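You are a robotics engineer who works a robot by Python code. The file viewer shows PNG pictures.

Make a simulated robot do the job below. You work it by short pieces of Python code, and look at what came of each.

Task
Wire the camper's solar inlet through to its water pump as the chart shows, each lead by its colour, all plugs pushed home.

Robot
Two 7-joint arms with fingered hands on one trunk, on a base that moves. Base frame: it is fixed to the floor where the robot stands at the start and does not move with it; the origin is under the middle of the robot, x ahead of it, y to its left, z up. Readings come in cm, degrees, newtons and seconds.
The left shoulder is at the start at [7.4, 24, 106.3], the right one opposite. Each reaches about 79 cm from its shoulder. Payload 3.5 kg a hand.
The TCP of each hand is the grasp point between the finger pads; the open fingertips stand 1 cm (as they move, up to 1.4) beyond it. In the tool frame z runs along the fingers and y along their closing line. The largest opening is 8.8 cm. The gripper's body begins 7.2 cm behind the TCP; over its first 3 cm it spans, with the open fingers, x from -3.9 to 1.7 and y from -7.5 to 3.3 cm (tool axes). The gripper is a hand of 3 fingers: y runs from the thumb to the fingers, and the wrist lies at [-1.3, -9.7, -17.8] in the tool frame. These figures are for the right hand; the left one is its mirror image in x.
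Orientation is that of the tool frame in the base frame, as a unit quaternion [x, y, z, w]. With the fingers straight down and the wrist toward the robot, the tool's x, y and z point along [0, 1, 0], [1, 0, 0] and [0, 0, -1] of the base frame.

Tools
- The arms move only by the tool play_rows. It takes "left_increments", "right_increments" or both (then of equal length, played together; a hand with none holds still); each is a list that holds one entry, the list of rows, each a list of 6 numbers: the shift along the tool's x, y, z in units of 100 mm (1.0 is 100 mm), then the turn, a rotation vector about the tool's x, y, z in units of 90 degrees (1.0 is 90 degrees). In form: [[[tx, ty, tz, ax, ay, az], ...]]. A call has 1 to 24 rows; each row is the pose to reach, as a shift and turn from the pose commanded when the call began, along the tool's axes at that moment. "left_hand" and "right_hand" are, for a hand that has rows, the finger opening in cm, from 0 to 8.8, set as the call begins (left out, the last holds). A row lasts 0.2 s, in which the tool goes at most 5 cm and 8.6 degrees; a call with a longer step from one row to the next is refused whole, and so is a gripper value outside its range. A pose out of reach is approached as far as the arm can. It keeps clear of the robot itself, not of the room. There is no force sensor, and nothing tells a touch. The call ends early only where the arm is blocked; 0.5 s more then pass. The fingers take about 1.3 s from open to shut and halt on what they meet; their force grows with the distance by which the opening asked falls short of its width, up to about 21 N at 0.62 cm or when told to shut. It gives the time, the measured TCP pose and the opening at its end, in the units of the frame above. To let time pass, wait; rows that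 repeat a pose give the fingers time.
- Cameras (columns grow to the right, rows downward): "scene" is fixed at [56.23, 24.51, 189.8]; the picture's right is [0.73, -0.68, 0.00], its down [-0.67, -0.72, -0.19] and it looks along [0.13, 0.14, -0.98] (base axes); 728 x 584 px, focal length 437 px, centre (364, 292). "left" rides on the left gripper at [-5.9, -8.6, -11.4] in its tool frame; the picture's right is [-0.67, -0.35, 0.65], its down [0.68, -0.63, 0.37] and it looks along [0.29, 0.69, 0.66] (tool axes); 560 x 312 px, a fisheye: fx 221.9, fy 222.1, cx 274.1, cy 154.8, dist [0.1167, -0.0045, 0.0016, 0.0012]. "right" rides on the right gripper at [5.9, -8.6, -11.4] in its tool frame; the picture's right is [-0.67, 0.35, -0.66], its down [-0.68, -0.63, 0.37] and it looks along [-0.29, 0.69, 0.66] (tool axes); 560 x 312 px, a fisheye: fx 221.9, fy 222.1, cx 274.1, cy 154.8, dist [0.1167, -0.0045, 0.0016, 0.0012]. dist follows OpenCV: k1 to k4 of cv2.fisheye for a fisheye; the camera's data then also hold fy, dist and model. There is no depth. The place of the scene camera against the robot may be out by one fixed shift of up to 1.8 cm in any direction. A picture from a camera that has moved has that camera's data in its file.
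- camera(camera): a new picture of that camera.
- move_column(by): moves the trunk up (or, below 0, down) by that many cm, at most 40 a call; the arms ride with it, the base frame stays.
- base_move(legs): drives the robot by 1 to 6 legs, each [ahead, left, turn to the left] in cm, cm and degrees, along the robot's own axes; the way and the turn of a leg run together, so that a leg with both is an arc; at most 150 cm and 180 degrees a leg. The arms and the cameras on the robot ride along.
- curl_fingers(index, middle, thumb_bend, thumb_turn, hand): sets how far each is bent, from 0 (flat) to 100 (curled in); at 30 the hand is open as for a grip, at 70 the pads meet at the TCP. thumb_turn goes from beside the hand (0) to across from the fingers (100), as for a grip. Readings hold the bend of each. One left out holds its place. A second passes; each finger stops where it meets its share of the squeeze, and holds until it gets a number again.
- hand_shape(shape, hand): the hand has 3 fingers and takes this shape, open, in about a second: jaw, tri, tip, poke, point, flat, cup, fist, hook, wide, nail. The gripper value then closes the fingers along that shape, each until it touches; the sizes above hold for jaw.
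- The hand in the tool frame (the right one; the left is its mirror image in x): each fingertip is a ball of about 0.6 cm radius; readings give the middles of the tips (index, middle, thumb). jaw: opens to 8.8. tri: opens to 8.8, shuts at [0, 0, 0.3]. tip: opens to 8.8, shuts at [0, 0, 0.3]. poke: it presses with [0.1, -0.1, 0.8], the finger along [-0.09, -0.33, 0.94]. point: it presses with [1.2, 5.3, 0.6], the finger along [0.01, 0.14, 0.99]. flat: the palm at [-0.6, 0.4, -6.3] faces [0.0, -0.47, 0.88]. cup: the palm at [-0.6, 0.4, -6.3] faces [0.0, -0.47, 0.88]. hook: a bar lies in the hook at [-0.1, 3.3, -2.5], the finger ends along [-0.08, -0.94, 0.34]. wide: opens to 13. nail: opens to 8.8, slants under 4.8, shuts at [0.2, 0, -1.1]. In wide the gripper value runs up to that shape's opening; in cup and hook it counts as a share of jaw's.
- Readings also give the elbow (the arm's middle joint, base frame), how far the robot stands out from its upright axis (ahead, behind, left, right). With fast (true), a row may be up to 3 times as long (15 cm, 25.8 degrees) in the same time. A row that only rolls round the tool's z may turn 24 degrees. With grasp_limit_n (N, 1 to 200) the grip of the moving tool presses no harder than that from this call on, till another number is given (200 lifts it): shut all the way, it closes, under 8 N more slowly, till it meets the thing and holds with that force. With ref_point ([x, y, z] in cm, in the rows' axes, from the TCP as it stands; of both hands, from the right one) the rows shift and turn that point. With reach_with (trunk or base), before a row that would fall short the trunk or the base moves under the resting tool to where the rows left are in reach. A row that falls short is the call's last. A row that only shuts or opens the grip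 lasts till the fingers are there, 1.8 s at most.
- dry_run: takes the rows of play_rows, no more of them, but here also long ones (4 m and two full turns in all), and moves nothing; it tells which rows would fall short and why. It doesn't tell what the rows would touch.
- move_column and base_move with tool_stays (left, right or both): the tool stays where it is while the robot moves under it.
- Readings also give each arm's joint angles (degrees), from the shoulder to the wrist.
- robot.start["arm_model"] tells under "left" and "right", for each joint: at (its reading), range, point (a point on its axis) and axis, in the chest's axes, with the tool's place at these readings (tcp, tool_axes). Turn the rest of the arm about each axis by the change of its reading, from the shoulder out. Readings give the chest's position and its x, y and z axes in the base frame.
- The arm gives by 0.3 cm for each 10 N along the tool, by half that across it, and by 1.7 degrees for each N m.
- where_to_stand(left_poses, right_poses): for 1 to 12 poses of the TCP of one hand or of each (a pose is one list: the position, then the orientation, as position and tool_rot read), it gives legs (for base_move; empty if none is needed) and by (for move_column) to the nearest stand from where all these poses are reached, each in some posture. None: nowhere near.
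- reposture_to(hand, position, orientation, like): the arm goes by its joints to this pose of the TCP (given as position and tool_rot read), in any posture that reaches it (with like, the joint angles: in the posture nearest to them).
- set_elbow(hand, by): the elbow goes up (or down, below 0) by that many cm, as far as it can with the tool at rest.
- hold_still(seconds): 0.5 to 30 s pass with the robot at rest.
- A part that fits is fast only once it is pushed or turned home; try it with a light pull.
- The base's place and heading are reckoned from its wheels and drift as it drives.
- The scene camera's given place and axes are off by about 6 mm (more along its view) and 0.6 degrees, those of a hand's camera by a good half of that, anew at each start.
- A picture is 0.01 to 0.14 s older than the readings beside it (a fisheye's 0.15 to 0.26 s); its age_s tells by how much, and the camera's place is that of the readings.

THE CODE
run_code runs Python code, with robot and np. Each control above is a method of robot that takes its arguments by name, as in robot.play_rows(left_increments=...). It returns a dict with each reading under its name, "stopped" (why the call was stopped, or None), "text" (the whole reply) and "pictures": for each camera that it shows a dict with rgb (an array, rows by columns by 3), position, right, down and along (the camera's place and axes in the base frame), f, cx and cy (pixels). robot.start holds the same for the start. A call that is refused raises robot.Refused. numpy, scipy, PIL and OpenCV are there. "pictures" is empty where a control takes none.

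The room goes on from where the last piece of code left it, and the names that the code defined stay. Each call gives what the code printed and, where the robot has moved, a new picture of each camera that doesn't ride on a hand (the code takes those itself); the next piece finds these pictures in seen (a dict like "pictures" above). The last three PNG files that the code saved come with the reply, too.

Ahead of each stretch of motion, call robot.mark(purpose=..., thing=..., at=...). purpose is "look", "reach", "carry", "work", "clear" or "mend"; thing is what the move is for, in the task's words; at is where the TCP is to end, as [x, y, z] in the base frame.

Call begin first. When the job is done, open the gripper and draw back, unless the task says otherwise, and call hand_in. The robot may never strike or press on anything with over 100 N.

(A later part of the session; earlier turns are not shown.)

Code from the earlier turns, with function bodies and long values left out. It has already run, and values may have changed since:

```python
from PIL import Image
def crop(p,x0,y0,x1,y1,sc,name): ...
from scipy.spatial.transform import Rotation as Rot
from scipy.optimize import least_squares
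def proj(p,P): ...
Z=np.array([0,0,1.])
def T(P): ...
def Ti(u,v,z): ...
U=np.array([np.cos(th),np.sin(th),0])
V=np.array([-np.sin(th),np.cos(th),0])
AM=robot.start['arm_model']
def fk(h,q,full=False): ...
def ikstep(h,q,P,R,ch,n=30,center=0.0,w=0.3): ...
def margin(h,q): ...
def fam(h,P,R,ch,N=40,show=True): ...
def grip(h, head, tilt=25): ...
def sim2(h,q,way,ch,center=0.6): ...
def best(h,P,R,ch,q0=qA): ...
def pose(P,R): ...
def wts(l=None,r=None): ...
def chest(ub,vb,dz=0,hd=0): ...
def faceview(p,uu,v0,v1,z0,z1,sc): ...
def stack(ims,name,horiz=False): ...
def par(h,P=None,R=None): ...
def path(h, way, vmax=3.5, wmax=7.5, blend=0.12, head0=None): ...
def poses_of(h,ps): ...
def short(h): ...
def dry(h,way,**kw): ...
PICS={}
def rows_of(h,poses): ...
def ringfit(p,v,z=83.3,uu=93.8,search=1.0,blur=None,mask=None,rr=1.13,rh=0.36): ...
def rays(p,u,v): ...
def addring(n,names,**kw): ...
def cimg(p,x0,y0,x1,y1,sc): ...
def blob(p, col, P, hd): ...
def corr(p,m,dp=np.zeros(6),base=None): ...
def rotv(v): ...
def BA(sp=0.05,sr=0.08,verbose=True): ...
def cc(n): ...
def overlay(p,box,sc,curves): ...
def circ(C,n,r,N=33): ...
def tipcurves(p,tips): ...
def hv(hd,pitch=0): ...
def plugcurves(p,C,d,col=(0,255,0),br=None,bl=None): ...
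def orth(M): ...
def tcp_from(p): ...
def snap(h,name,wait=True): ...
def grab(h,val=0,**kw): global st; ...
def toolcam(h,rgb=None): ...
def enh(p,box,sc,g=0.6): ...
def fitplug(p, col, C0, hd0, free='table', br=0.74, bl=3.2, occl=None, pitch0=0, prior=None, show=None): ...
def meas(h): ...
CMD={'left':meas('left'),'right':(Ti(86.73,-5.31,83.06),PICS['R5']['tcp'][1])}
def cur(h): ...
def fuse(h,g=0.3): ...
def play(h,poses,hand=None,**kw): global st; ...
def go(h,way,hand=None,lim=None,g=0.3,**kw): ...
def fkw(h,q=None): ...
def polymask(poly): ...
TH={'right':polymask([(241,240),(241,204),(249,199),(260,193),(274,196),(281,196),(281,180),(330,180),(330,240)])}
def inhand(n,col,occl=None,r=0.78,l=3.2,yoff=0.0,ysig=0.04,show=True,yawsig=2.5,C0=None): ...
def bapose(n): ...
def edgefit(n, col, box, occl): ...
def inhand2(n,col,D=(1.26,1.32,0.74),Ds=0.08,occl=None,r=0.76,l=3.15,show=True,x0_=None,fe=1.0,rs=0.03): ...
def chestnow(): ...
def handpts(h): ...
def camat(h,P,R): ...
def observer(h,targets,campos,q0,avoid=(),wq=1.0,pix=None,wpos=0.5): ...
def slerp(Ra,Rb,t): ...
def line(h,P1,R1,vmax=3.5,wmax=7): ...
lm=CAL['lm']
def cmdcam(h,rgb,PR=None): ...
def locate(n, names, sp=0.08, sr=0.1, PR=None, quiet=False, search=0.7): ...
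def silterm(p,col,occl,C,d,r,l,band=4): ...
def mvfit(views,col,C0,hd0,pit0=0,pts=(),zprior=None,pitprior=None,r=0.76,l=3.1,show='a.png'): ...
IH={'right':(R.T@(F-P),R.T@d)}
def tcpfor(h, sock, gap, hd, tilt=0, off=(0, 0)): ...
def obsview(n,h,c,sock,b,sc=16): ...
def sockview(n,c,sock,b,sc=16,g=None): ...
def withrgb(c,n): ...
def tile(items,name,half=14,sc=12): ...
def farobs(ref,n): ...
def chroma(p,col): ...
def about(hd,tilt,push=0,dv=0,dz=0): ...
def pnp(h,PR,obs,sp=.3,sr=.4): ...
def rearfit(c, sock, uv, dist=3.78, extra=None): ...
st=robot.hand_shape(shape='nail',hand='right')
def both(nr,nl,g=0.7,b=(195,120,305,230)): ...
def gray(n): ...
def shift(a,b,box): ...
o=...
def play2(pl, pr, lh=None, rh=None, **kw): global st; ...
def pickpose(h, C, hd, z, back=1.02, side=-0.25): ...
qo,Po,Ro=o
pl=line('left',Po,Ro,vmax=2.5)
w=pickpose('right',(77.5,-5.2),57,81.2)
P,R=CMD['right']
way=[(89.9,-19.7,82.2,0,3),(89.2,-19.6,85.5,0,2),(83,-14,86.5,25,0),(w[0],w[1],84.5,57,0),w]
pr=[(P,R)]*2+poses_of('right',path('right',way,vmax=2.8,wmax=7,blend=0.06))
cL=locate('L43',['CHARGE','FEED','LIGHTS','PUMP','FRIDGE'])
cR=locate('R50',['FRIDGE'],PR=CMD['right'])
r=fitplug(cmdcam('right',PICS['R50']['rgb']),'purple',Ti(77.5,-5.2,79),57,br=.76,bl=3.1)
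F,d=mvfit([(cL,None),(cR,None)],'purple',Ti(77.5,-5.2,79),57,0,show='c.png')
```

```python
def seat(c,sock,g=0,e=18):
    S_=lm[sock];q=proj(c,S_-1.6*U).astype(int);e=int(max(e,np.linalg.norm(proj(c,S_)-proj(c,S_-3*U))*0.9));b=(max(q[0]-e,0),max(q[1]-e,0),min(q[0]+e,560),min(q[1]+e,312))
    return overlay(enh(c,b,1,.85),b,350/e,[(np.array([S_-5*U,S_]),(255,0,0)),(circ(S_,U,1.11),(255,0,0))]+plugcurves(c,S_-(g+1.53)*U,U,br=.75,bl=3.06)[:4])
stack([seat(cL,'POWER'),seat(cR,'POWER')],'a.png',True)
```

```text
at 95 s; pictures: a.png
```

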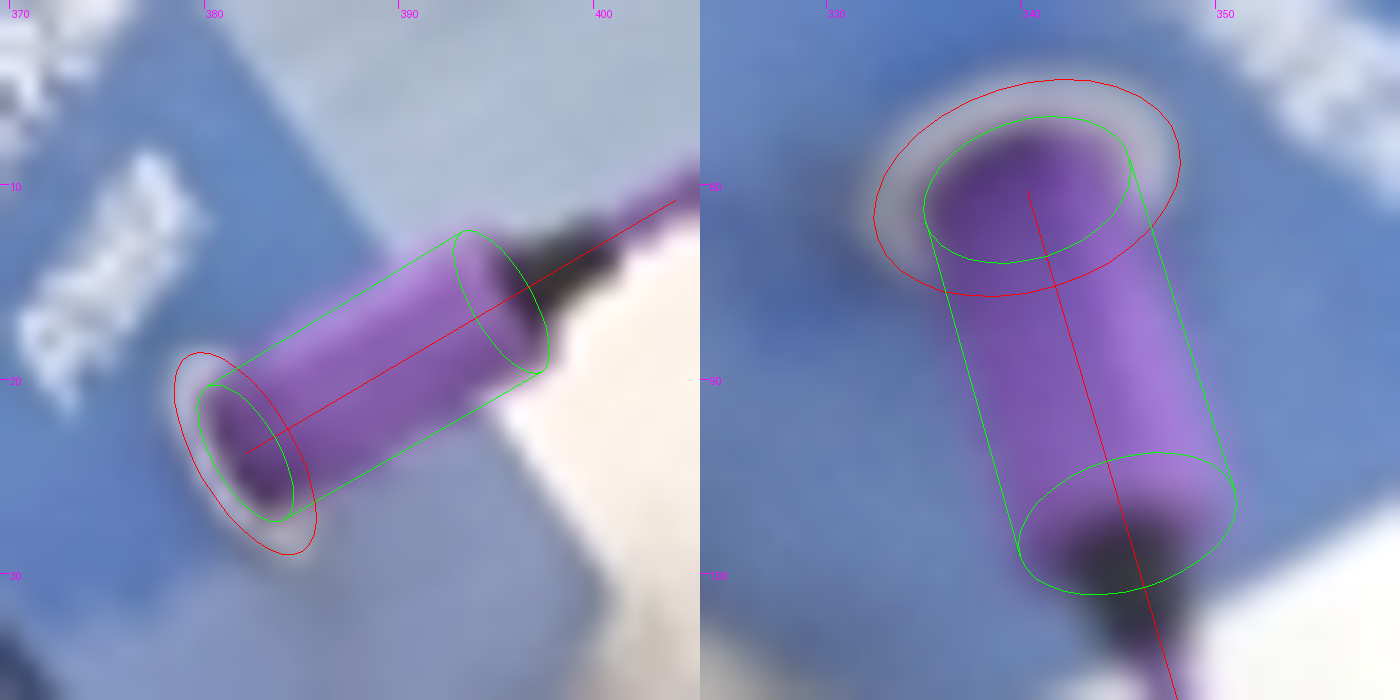

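```python
w=pickpose('right',(77.56,-5.25),55,77.78)
robot.mark(purpose='reach',thing='second plug of the purple lead',at=list(map(float,Ti(*w[:3]))))
go('right',[(w[0],w[1],79.8,55,0),w],vmax=1.2,g=0)
grab('right',0,grasp_limit_n=10)
snap('right','R51')
crop(PICS['R51'],170,110,330,250,5,'a.png')
```

```text
right t 96.2 stopped None [77.18 -6.23 77.78 55.    0.  ] open 2.84 q [128.8, 61.6, -105.3, 119.9, -143.1, 101.4, -87.9] elbow [ 60.59 -26.96 107.28]
   meas-cmd [ 0.   -0.11  0.03] rot [-0.14  0.43  0.16]
right t 97.5 stopped None [77.18 -6.23 77.78 55.    0.  ] open 1.19 q [128.9, 61.6, -105.3, 119.9, -143.2, 101.4, -87.9] elbow [ 60.59 -26.96 107.28]
[[0.27, 0.91, -1.17], [-0.75, -0.3, -4.11], [0.15, -1.4, -1.26]]
at 98 s; pictures: scene, a.png
```

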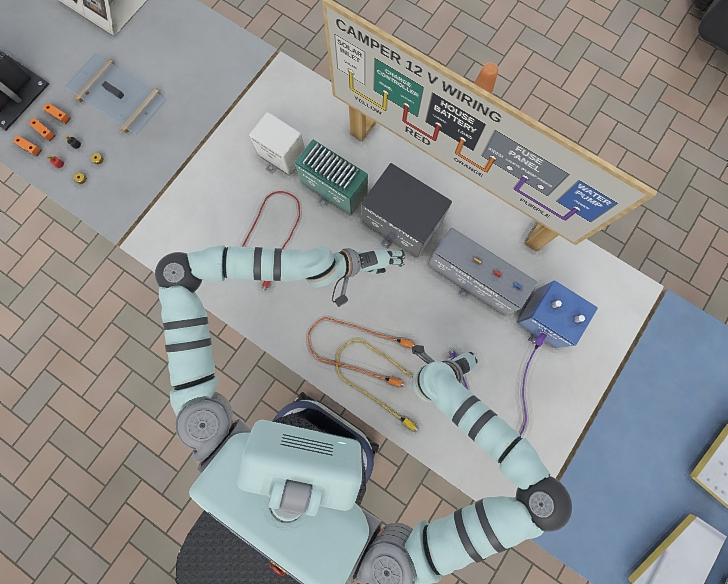

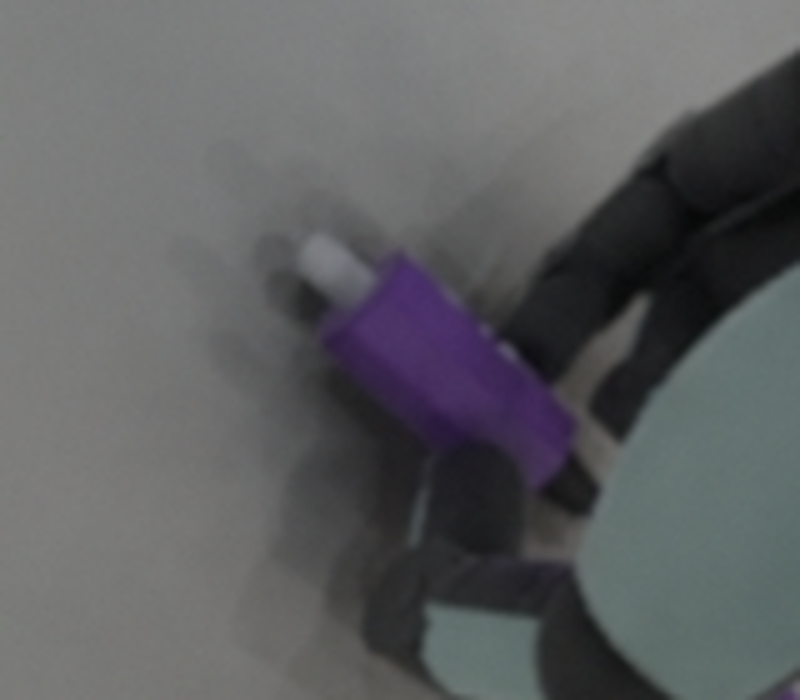

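```python
w0=par('right');w=tcpfor('right','PUMP',4.0,-2);print(w)
robot.mark(purpose='carry',thing='purple plug to PUMP of the fuse panel',at=list(map(float,Ti(*w[:3]))))
ps=[(Ti(w0[0],w0[1],w0[2]+k),CMD['right'][1]) for k in(0.4,1.1,1.9)]
sv=CMD['right'];CMD['right']=ps[-1];ps+=poses_of('right',path('right',[(w0[0]+1.2,w0[1]+.8,82.0,46,0),w],vmax=1.8,wmax=6.5))[1:];CMD['right']=sv
play('right',ps);short('right');fuse('right',0.2);print(st['right_fingertips'])
snap('right','R52');snap('left','L44')
stack([Image.fromarray(PICS['R52']['rgb']).resize((1120,624),Image.LANCZOS),Image.fromarray(PICS['L44']['rgb']).resize((1120,624),Image.LANCZOS)],'b.png',False)
```

```text
(np.float64(87.02584535528439), np.float64(-1.770087833626886), np.float64(81.57420612117309), -2, 0)
right t 101.3 stopped None [87.03 -1.77 81.57 -2.    0.  ] open 0.82 q [130.0, 29.6, -108.8, 57.9, -128.2, 130.8, -87.7] elbow [ 64.7  -11.34 105.55]
   meas-cmd [-0.   -0.01  0.03] rot [-0.09 -0.1   0.3 ]
[[0.32, 0.88, -1.01], [-0.76, -0.31, -4.88], [0.19, -1.33, -1.16]]
at 101 s; pictures: scene, b.png
```

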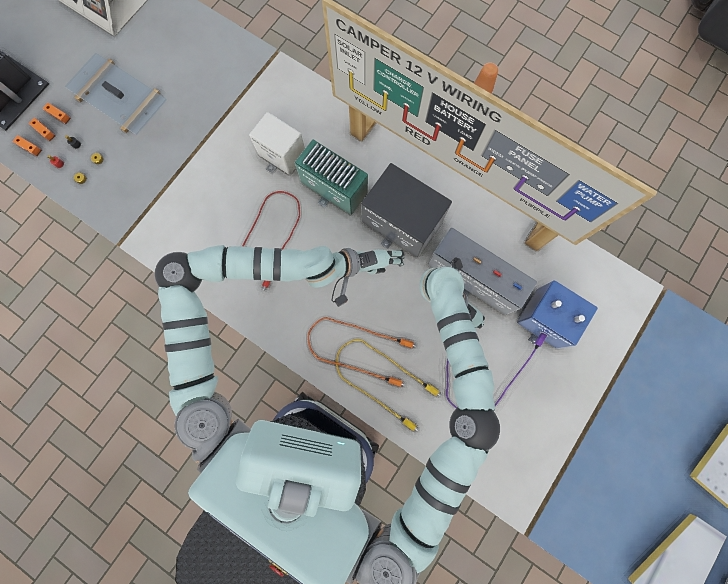

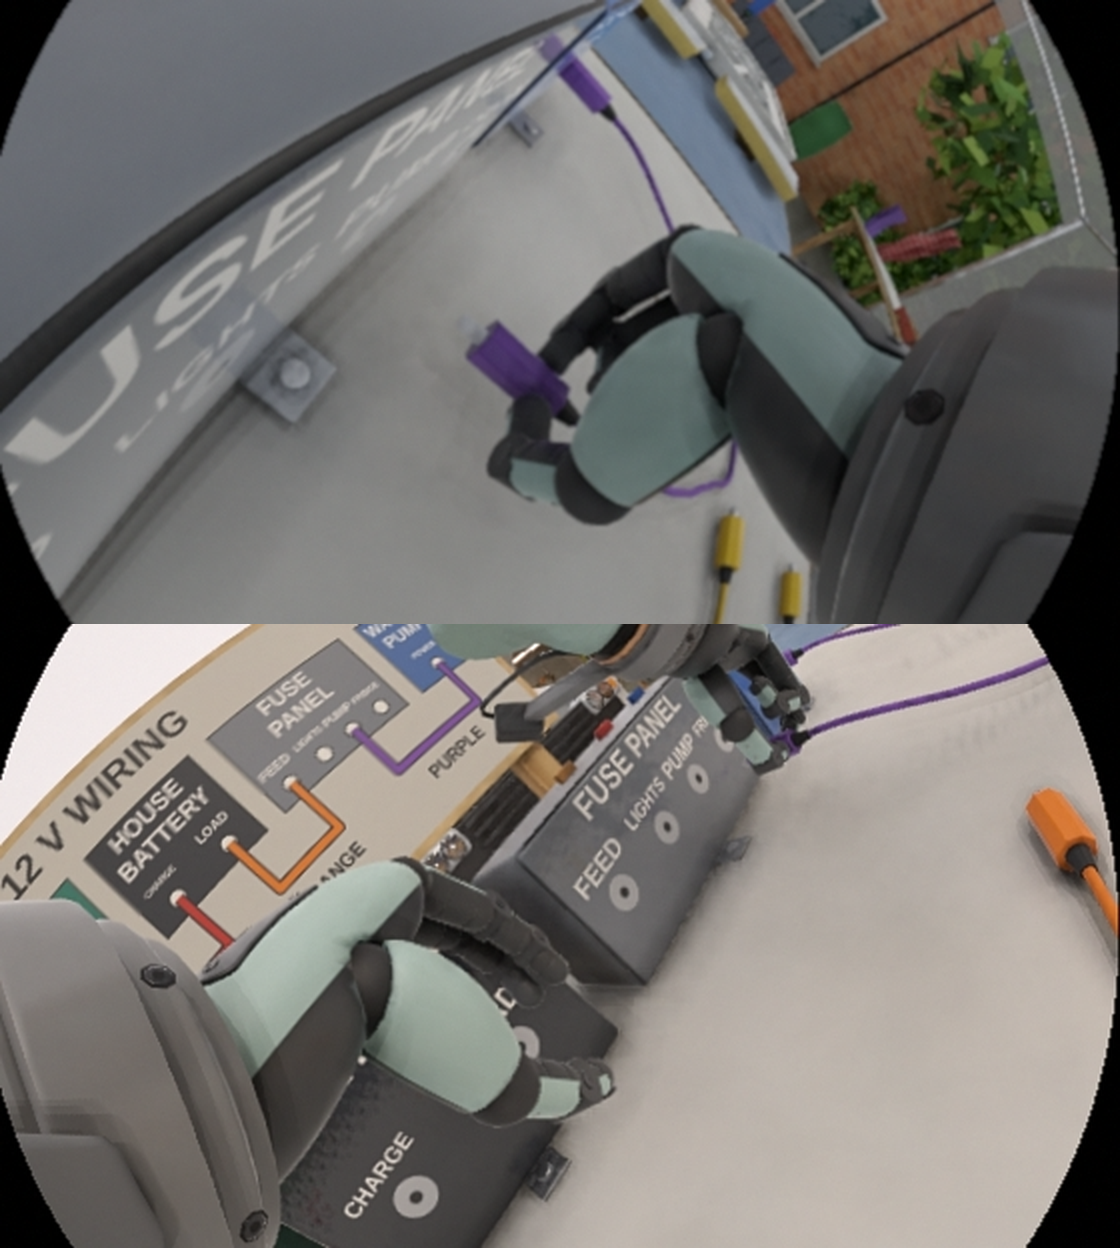

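```python
cL=locate('L44',['CHARGE','FEED','LIGHTS','PUMP'])
cR=cmdcam('right',PICS['R52']['rgb']);P,R=CMD['right']
Ft,dt=IH['right'];C=P+R@(Ft-1.53*dt);d=R@dt
b=(340,35,415,90);im1=overlay(enh(cL,b,1,.7),b,10,plugcurves(cL,C,d,br=.75,bl=3.06))
b=(220,145,300,220);im2=overlay(enh(cR,b,1,.8),b,8,plugcurves(cR,C,d,br=.75,bl=3.06))
stack([im1,im2],'a.png',True)
Sp=lm['PUMP']
b=(0,0,330,230);overlay(enh(cR,b,1,1),b,4,[(circ(lm[k],U,1.11),(255,0,0)) for k in('LIGHTS','PUMP','FRIDGE','POWER')]+[(np.array([Sp-6*U,Sp]),(255,0,0))]+plugcurves(cR,lm['POWER']-1.53*U,U,br=.75,bl=3.06)[:4]).save('b.png')
print([k for k in lm])
```

```text
L44 shift [-0.04  0.04 -0.02] rot [0.   0.01 0.04] res [-0.02  0.03  0.07 -0.05 -0.02  0.04 -0.03  0.  ]
['SOLAR', 'PANEL', 'BATTERY', 'CHARGE', 'LOAD', 'FEED', 'LIGHTS', 'PUMP', 'FRIDGE', 'POWER', 'o_far', 'o_near', 'p_far', 'p_near', 'r_l', 'r_r', 'y_far', 'y_near']
at 101 s; pictures: a.png, b.png
```

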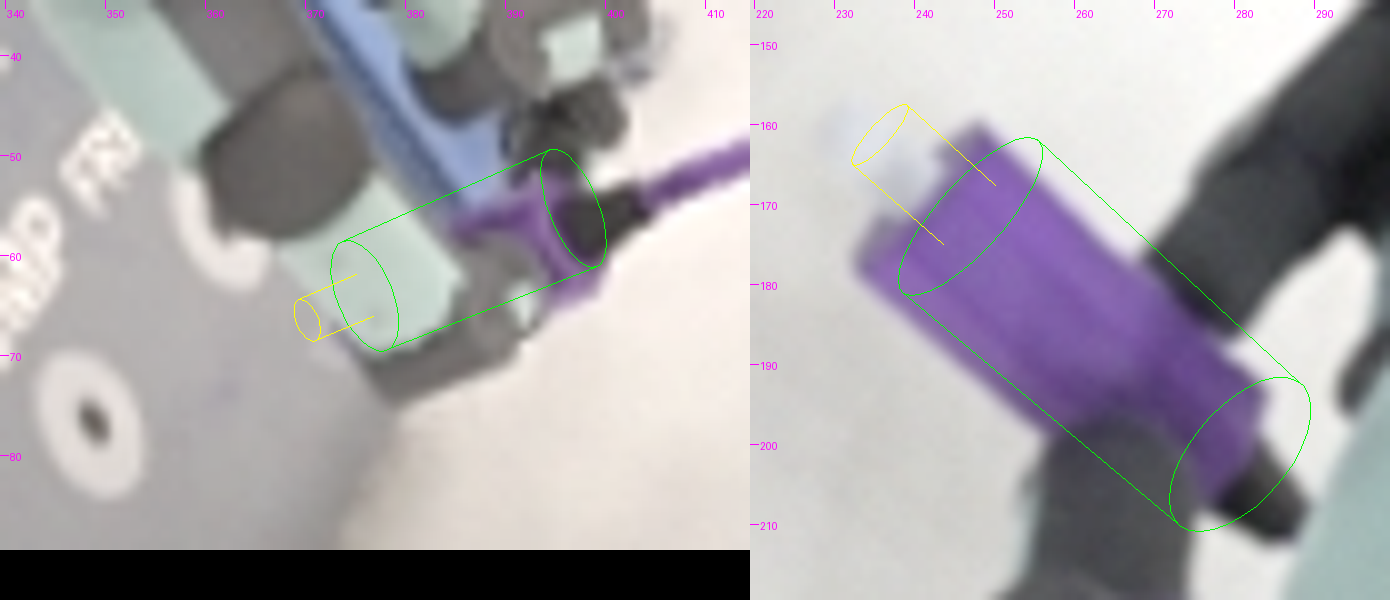

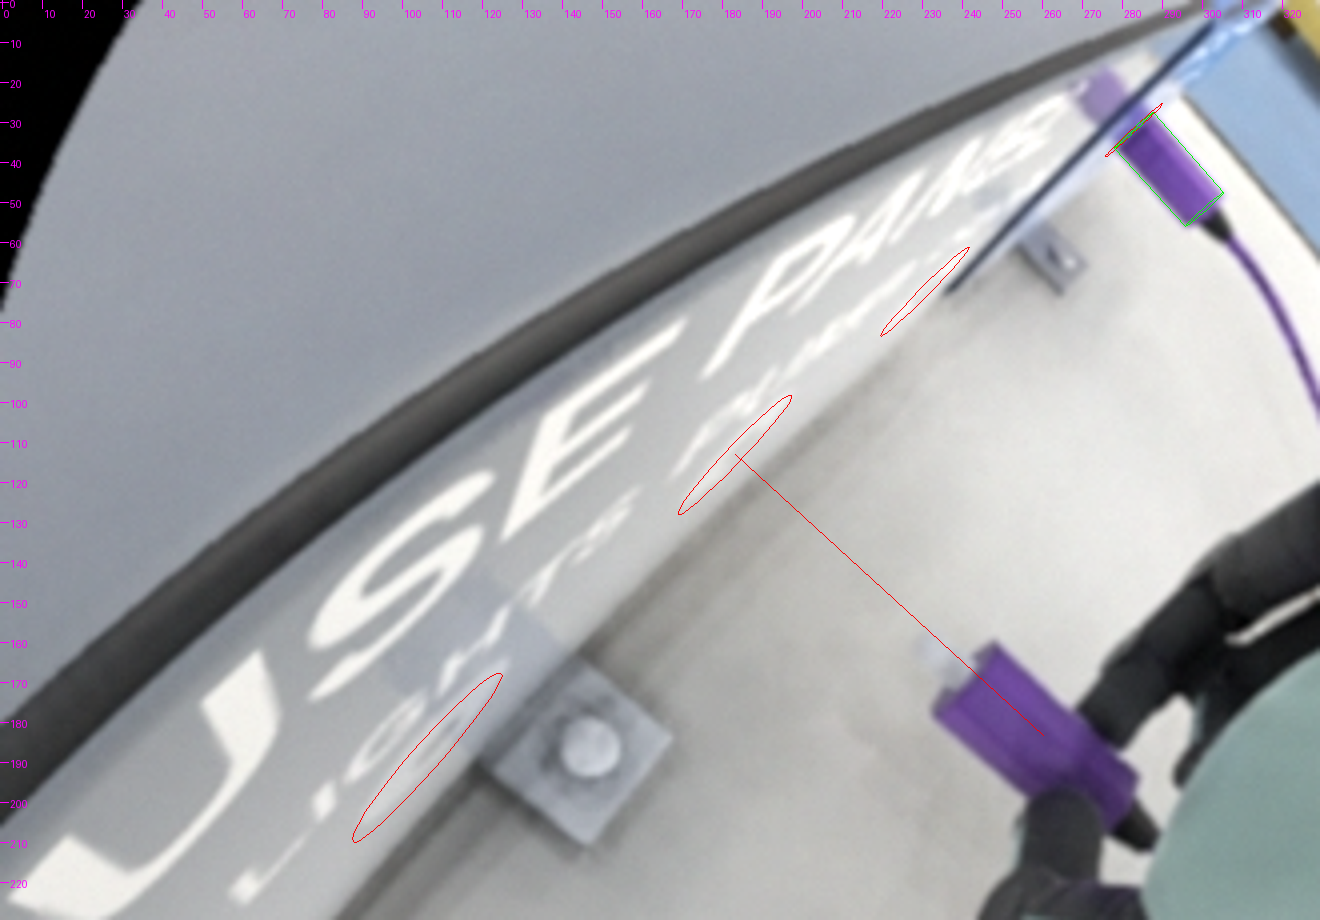

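```python
b=(360,42,412,82);im1=overlay(enh(cL,b,1,.8),b,15,[])
b=(222,150,298,220);im2=overlay(enh(cR,b,1,1.2),b,8.5,[])
stack([im1,im2],'b.png',True)
mL=polymask([(355,40),(378,48),(385,58),(388,57.5),(392,59.5),(394,63),(394,70),(379,78),(360,70)])
F,d=mvfit([(cR,TH['right']),(cL,mL)],'purple',C+0.3*U,2,2,show='a.png')
print('in hand',R.T@(F-P),R.T@d,'tip-socket',T(F+d*.9-Sp))
F1,d1=mvfit([(cR,TH['right'])],'purple',C+0.3*U,2,2,show=None)
print('in hand',R.T@(F1-P),R.T@d1,'tip-socket',T(F1+d1*.9-Sp))
```

```text
C [88.1  -1.34 82.82] hd,pitch [7.24 9.14] r,l [0.71 3.08] front [89.61 -1.15 83.06] tip [90.51 -1.03 83.21]
in hand [ 2.57 -0.71 -1.48] [ 0.97 -0.16 -0.16] tip-socket [-3.79  0.31  0.14]
C [87.96 -1.57 82.5 ] hd,pitch [4.35 5.61] r,l [0.74 3.11] front [89.5  -1.46 82.65] tip [90.42 -1.39 82.74]
in hand [ 2.47 -0.4  -1.07] [ 0.99 -0.11 -0.1 ] tip-socket [-3.89 -0.05 -0.33]
at 101 s; pictures: b.png, a.png
```

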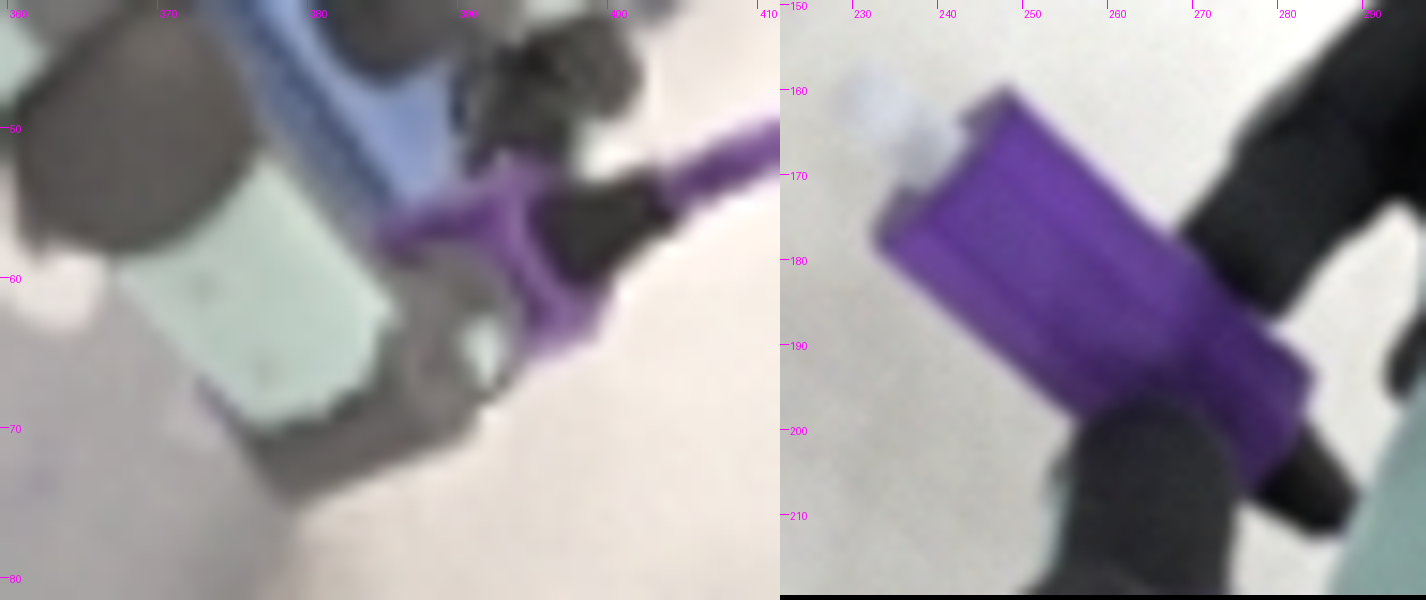

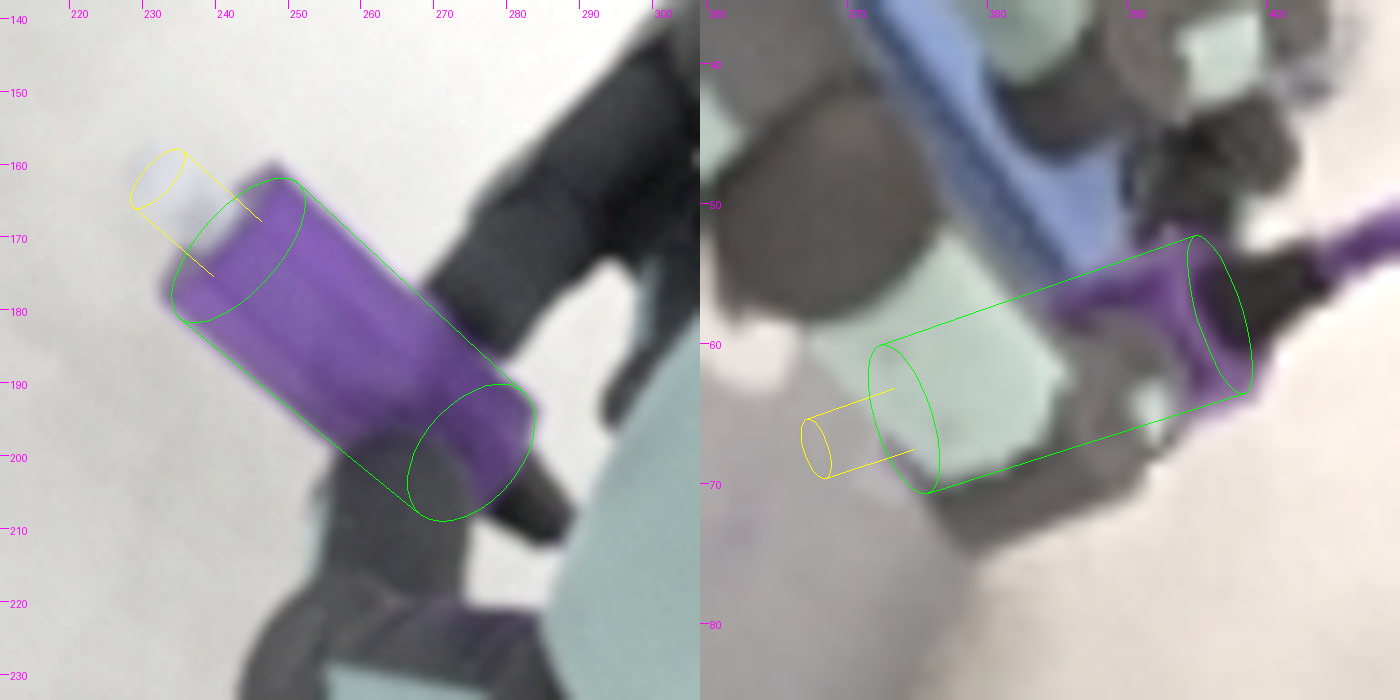

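```python
def avg(h,n=6):
    return np.mean([robot.camera(camera=h)['pictures'][h]['rgb'].astype(float) for i in range(n)],0)
A=avg('left',4);print(np.abs(A-PICS['L44']['rgb']).mean())
B=PICS['L43']['rgb'].astype(float)
print(shift('L43','L44',(290,70,345,150)))
k=np.median(A[72:82,355:368]/B[72:82,355:368],axis=(0,1));print(k)
D=np.clip(128+(A-B*k)*6,0,255).astype(np.uint8)
b=(360,55,385,80);c=dict(cL);c['rgb']=D
c2=dict(cL);c2['rgb']=np.clip((A-80)*4,0,255).astype(np.uint8)
stack([overlay(c,b,26,[]),overlay(c2,b,26,[])],'a.png',True)
print(A[64:74,366:378].mean(2).round(0))
```

```text
1.6653207036019535
[ 0.31 -0.35]
[0.98 0.97 0.97]
[[120. 121. 121. 119. 121. 133. 140. 137. 134. 136. 138. 138.]
 [120. 121. 122. 121. 119. 121. 136. 139. 136. 137. 136. 133.]
 [118. 119. 120. 118. 117. 118. 125. 133. 138. 136. 134. 126.]
 [118. 119. 119. 117. 117. 119. 123. 104. 129. 139. 136. 128.]
 [117. 117. 118. 118. 117. 124. 126. 102.  94. 127. 137. 137.]
 [117. 117. 117. 118. 119. 127. 130. 117.  95.  88. 118. 126.]
 [117. 118. 117. 117. 122. 129. 131. 129. 118.  80.  75.  82.]
 [117. 117. 117. 116. 117. 119. 123. 128. 124. 100.  64.  51.]
 [117. 117. 117. 116. 117. 115. 115. 118. 116. 111.  80.  56.]
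 [117. 117. 117. 117. 118. 116. 116. 115. 114. 113.  96.  68.]]
at 101 s; pictures: a.png
```

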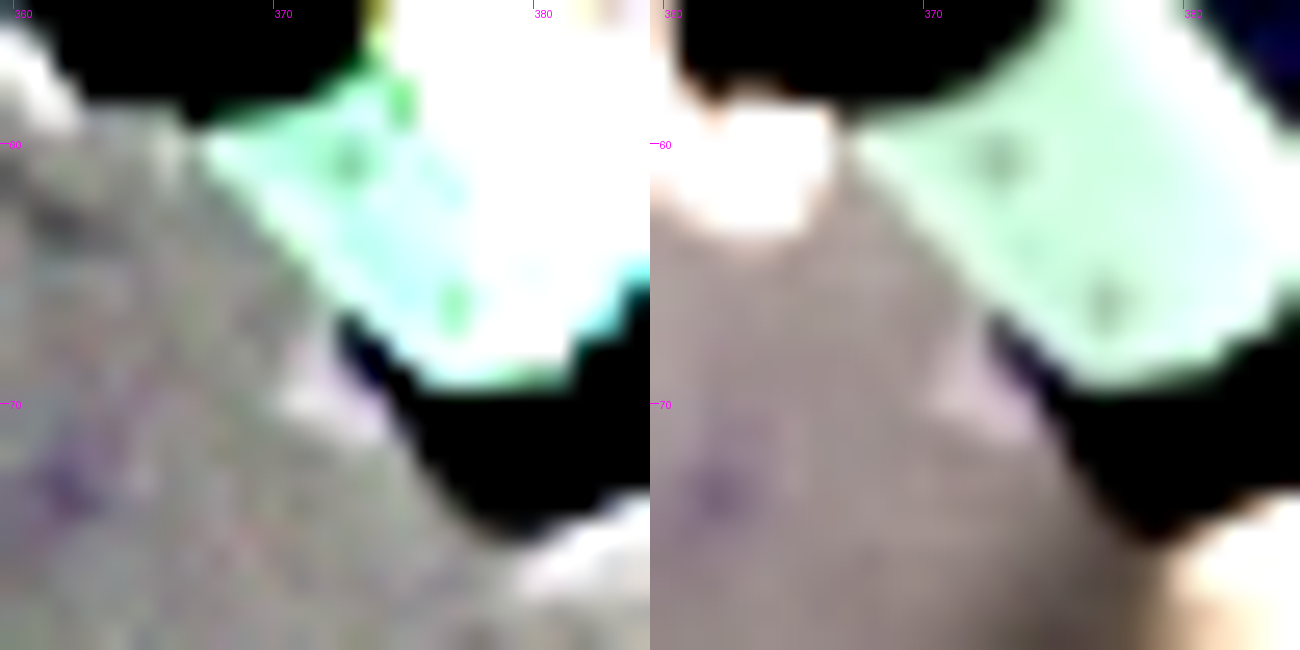

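```python
def tri2(obs):
    x0=np.mean([c['position'] for c,uv in obs],0)*0+CMD[obs[0][0]['hand'] if 'hand' in obs[0][0] else 'right'][0]
    so=least_squares(lambda x:np.concatenate([(proj(c,x)-uv)*np.linalg.norm(x-c['position'])**0 for c,uv in obs]),x0);return so.x,so.fun.round(1)
tp,e1=tri2([(cR,(230.6,159.6)),(cL,(370.4,69.8))]);bt,e2=tri2([(cR,(287.2,210.5)),(cL,(404.3,54.3))])
d=(tp-bt)/np.linalg.norm(tp-bt);print('tip',T(tp-Sp),e1,'boot',T(bt-Sp),e2,'len',np.linalg.norm(tp-bt),'hd',np.degrees(np.arctan2(d@V,d@U)),'pitch',np.degrees(np.arcsin(d[2])))
print('in hand',R.T@(tp-P),R.T@d)
F,d=mvfit([(cR,TH['right']),(cL,mL)],'purple',tp-2.45*d,3,3,pts=[(cR,0.9,(230.6,159.6),.3),(cL,0.9,(370.4,69.8),.2),(cR,-4.1,(287.2,210.5),.5),(cL,-4.1,(404.3,54.3),.3)],show='a.png')
print('in hand',R.T@(F-P),R.T@d,'tip-socket',T(F+d*.9-Sp))
```

```text
tip [-3.73 -0.09 -0.36] [-0.4  0.1  0.2 -0.9] boot [-8.84 -0.09 -0.41] [-0.1  0.   0.  -0.1] len 5.118679243131169 hd -0.08275549067044313 pitch 0.5172979084613443
in hand [ 3.52 -0.46 -1.13] [ 1.   -0.03 -0.01]
C [88.1  -1.39 82.72] hd,pitch [0.33 0.85] r,l [0.72 3.03] front [89.61 -1.39 82.75] tip [90.53 -1.38 82.76]
in hand [ 2.58 -0.47 -1.17] [ 1.   -0.04 -0.01] tip-socket [-3.77 -0.04 -0.31]
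at 101 s; pictures: a.png
```

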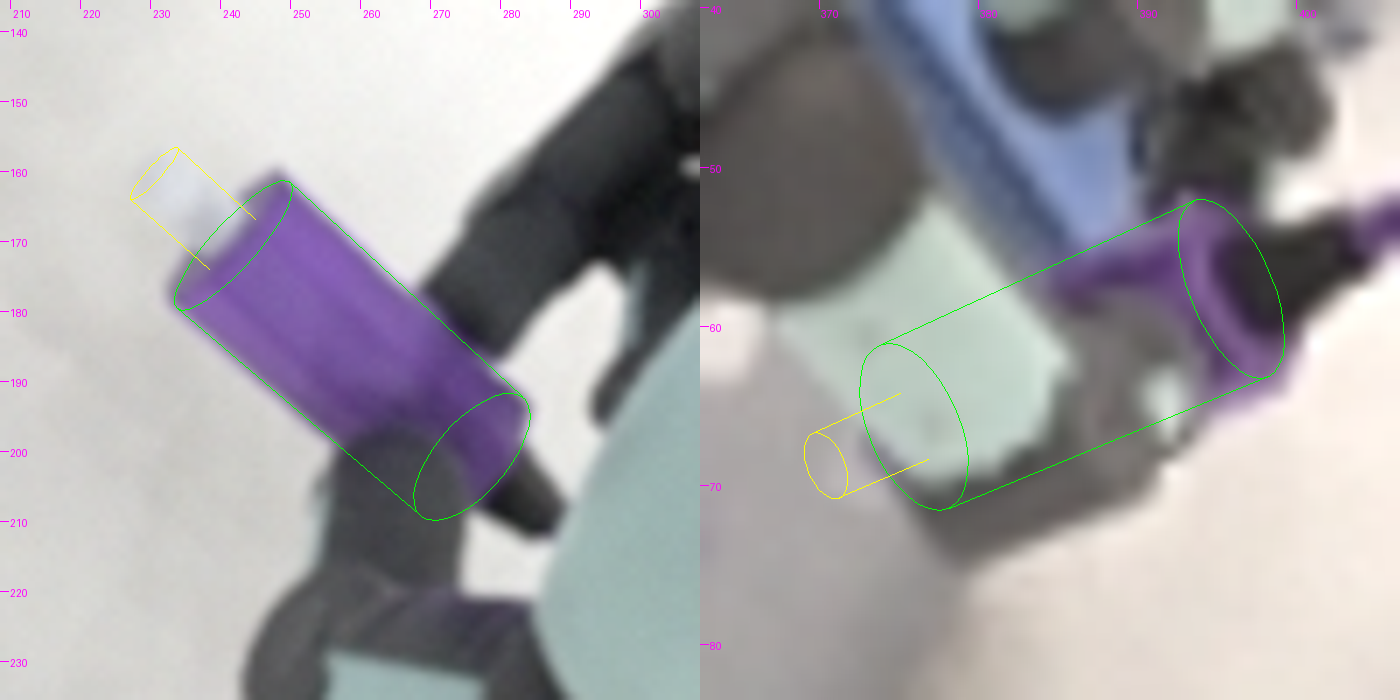

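```python
IH['right']=(R.T@(F-P),R.T@d)
w=tcpfor('right','PUMP',0.35,-2.2,-0.5);print(w)
robot.mark(purpose='carry',thing='purple plug to PUMP of the fuse panel',at=list(map(float,Ti(*w[:3]))))
w1=list(w);w1[0]-=1.8
go('right',[w1,w],hand=0,lim=200,vmax=1.0,g=0)
print(st['right_fingertips'],'fk-cmd',par('right',*fkw('right'))-par('right'))
snap('right','R53');snap('left','L45')
def two(nr,nl,sock,h='right',cO=None,gap=None,e=26):
    # holder's and observer's views with the expected plug drawn in
    P,R=CMD[h];Ft,dt=IH[h];C=P+R@(Ft-1.53*dt);d=R@dt;S_=lm[sock];cH=cmdcam(h,PICS[nr]['rgb']);c=dict(cO);c['rgb']=PICS[nl]['rgb'];ims=[]
    if gap is not None: C,d=S_-(gap+1.53)*U,U
    for cam,e_ in((cH,50),(c,e)):
        q=proj(cam,C+0.5*d).astype(int);b=(max(q[0]-e_,0),max(q[1]-e_,0),min(q[0]+e_,560),min(q[1]+e_,312))
        ims.append(overlay(enh(cam,b,1,.8),b,350/e_,[(np.array([S_-6*U,S_]),(255,0,0)),(circ(S_,U,1.11),(255,0,0))]+plugcurves(cam,C,d,br=.74,bl=3.06)))
    stack(ims,'a.png',True)
cL=locate('L45',['CHARGE','FEED','LIGHTS'])
two('R53','L45','PUMP',cO=cL)
```

```text
(np.float64(90.45153402310571), np.float64(-1.7161313300365717), np.float64(81.91896493236753), -2.2, -0.5)
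right t 103.7 stopped None [90.45 -1.72 81.92 -2.2  -0.5 ] open 0.8 q [128.1, 20.5, -113.3, 36.4, -126.8, 131.5, -101.2] elbow [ 64.61  -6.89 103.  ]
   meas-cmd [-0.12  0.01  0.12] rot [-0.09  0.22  0.12]
[[0.32, 0.88, -1.01], [-0.76, -0.27, -5.03], [0.14, -1.19, -1.1]] fk-cmd [-0.46  0.13  0.45 -0.09 -0.02]
L45 shift [-0.01  0.06  0.  ] rot [0.01 0.   0.02] res [-0.02  0.01  0.06  0.01 -0.05 -0.01]
at 104 s; pictures: scene, a.png
```

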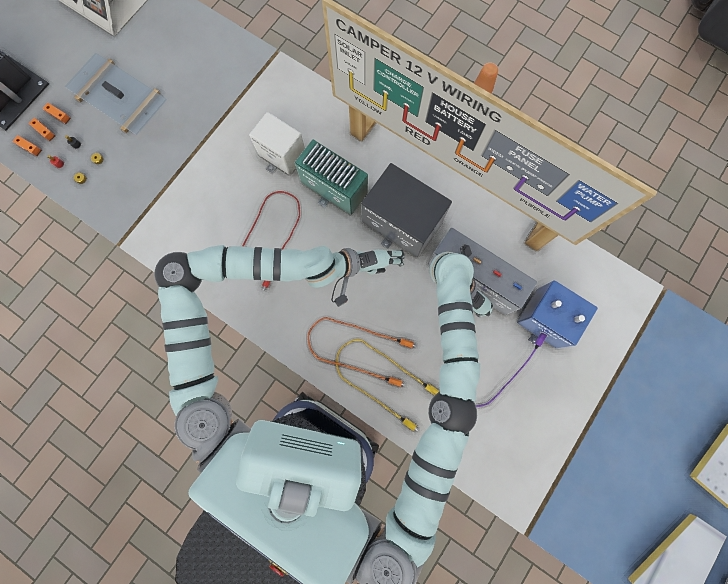

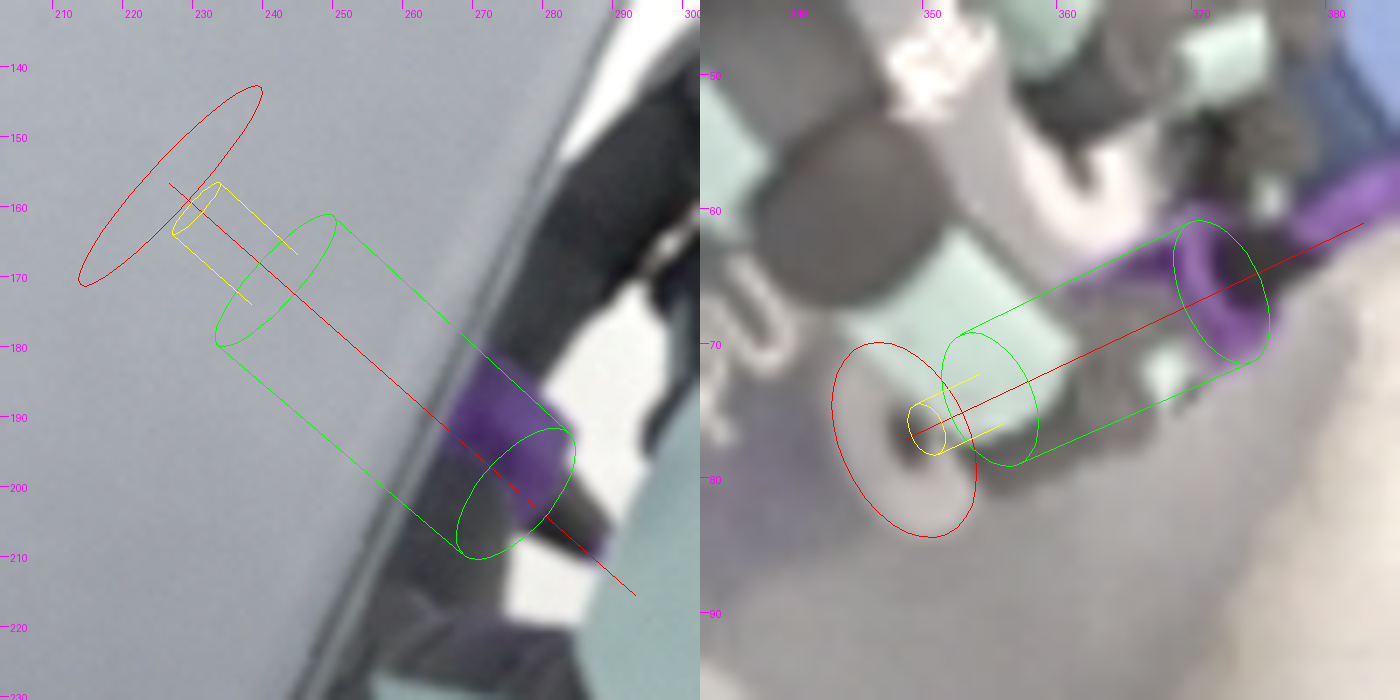

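```python
P,R=CMD['right']
print(AM['right']['range'])
print(robot.dry_run(right_increments=rows_of('right',[(P+k*U,R) for k in(0.4,0.8,1.2,1.6,2.0,2.4,2.8)]))['text'])
print(st['chest position'],T(np.array(st['chest position'])))
ch=chestnow();q=np.array(st['right_joint angles'])
for k in(0.4,0.8,1.2,1.6,2.0):
    q,e,el=ikstep('right',q,P+k*U,R,ch,20,0.3);print(k,q.round(0),round(e,2))
bt,e2=tri2([(cmdcam('right',PICS['R53']['rgb']),(288.3,208.5)),(cL,(377.8,63.0))]);print(T(bt-Sp),e2)
```

```text
[[-66.0, 170.0], [-23.0, 147.0], [-147.0, 147.0], [2.0, 144.0], [-164.0, 164.0], [-164.0, 164.0], [-172.0, 172.0]]
right hand would fall short: row 4, 5, 6, 7 (row 4: the arm is stretched; short by 0.4 cm and 0.0 degrees; the last pose is in reach with the trunk moved by -5.0 cm; with reach_with the robot looks for a place from which the rows are in reach)
right fingertips at the last pose, as now bent (base frame): [[91.6, 18.9, 83.0], [90.5, 19.8, 87.0], [91.1, 21.0, 83.2]]
[26.59, 16.45, 96.35] [29.64  9.94 96.35]
0.4 [ 127.   17. -116.   29. -125.  131. -105.] 0.01
0.8 [ 126.   15. -117.   24. -125.  131. -108.] 0.02
1.2 [ 124.   12. -118.   17. -126.  132. -112.] 0.07
1.6 [ 123.   11. -117.   13. -127.  132. -114.] 0.28
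2.0 [ 123.   10. -116.   12. -127.  131. -114.] 0.54
[-5.28 -0.05  0.12] [-0.4  0.1  0.1 -0.7]
at 104 s; pictures: scene
```

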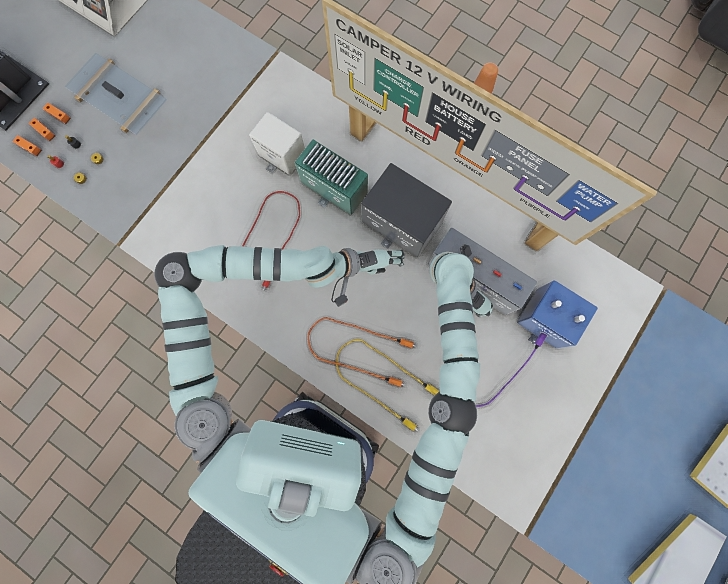

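```python
def rollabout(P,R,A,deg,shift=np.zeros(3)):
    Q=Rot.from_rotvec(np.radians(deg)*U).as_matrix();return A+Q@(P-A)+shift,Q@R
P,R=CMD['right']
ps=[rollabout(P,R,Sp,15*t,(0.15*U-0.04*Z)*t) for t in(0.15,0.45,0.8,1)]
print(robot.dry_run(right_increments=rows_of('right',ps+[(ps[-1][0]+k*U,ps[-1][1]) for k in(.5,1,1.5,2,2.5)]))['text'])
```

```text
every row is in reach
right fingertips at the last pose, as now bent (base frame): [[91.5, 19.0, 82.7], [90.5, 18.8, 86.8], [91.0, 20.9, 83.4]]
at 104 s; pictures: scene
```

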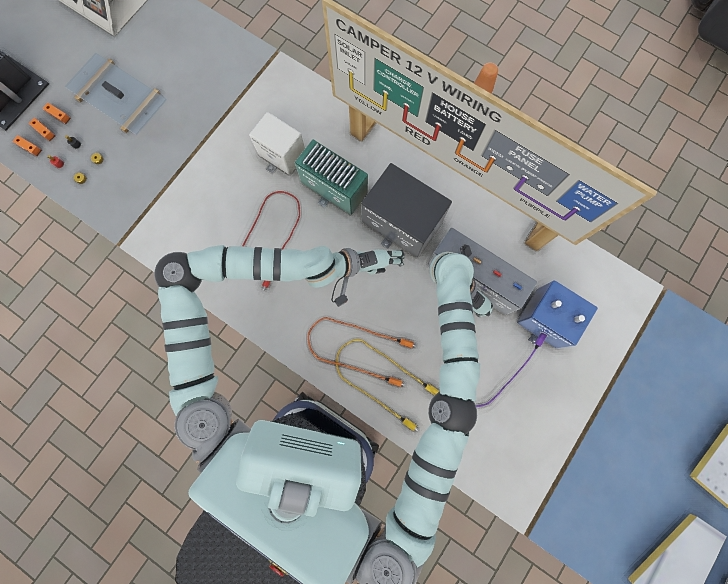

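```python
play('right',ps);short('right');fuse('right',0);print(st['right_fingertips'],'fk-cmd',par('right',*fkw('right'))-par('right'))
snap('right','R54');snap('left','L46')
cL=locate('L46',['CHARGE','FEED','LIGHTS'])
two('R54','L46','PUMP',cO=cL,e=22)
```

```text
right t 105.1 stopped None [90.6  -1.41 81.82 -2.   -1.05] open 0.79 q [125.8, 30.8, -101.6, 45.4, -121.1, 122.8, -93.2] elbow [ 64.95 -12.33 103.45]
   meas-cmd [ 0.01 -0.05  0.05] rot [-0.34  0.3   0.08]
[[0.32, 0.88, -1.01], [-0.76, -0.27, -5.03], [0.14, -1.19, -1.1]] fk-cmd [-0.33 -0.07  0.3  -0.18 -0.12]
L46 shift [-0.01  0.02  0.02] rot [0.03 0.   0.  ] res [-0.02  0.01  0.03 -0.03 -0.01  0.03]
at 105 s; pictures: scene, a.png
```

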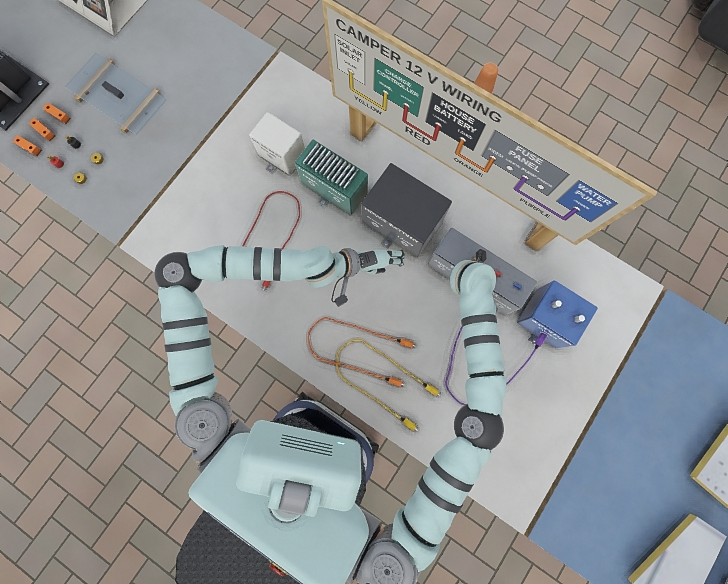

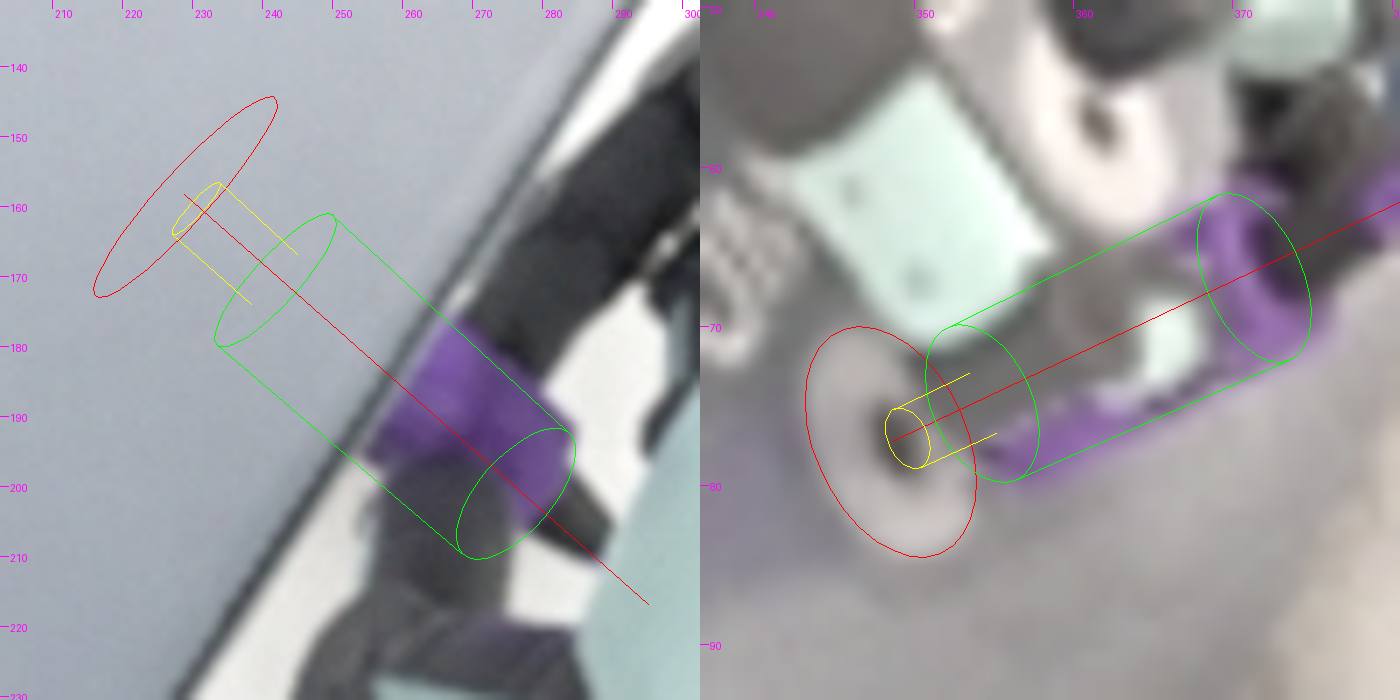

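```python
P,R=CMD['right']
robot.mark(purpose='work',thing='purple plug into PUMP of the fuse panel',at=list(map(float,P+1.4*U)))
play('right',[(P+0.09*V+k*U,R) for k in (0.15,0.4,0.65,0.9,1.1)])
short('right');print(st['right_fingertips'],'fk-cmd',par('right',*fkw('right'))-par('right'))
snap('right','R55');snap('left','L47')
cL=locate('L47',['CHARGE','FEED','LIGHTS'])
two('R55','L47','PUMP',cO=cL,e=22)
```

```text
right t 106.6 stopped None [91.7  -1.32 81.82 -2.   -1.05] open 0.8 q [125.3, 27.3, -102.4, 37.8, -120.8, 122.7, -97.0] elbow [ 65.32 -10.18 103.14]
[[0.32, 0.88, -1.01], [-0.76, -0.27, -5.03], [0.14, -1.19, -1.1]] fk-cmd [-0.34 -0.09  0.61 -0.29  0.43]
L47 shift [-0.06  0.03  0.08] rot [ 0.01 -0.01 -0.  ] res [-0.04  0.02  0.02 -0.03 -0.   -0.  ]
at 107 s; pictures: scene, a.png
```

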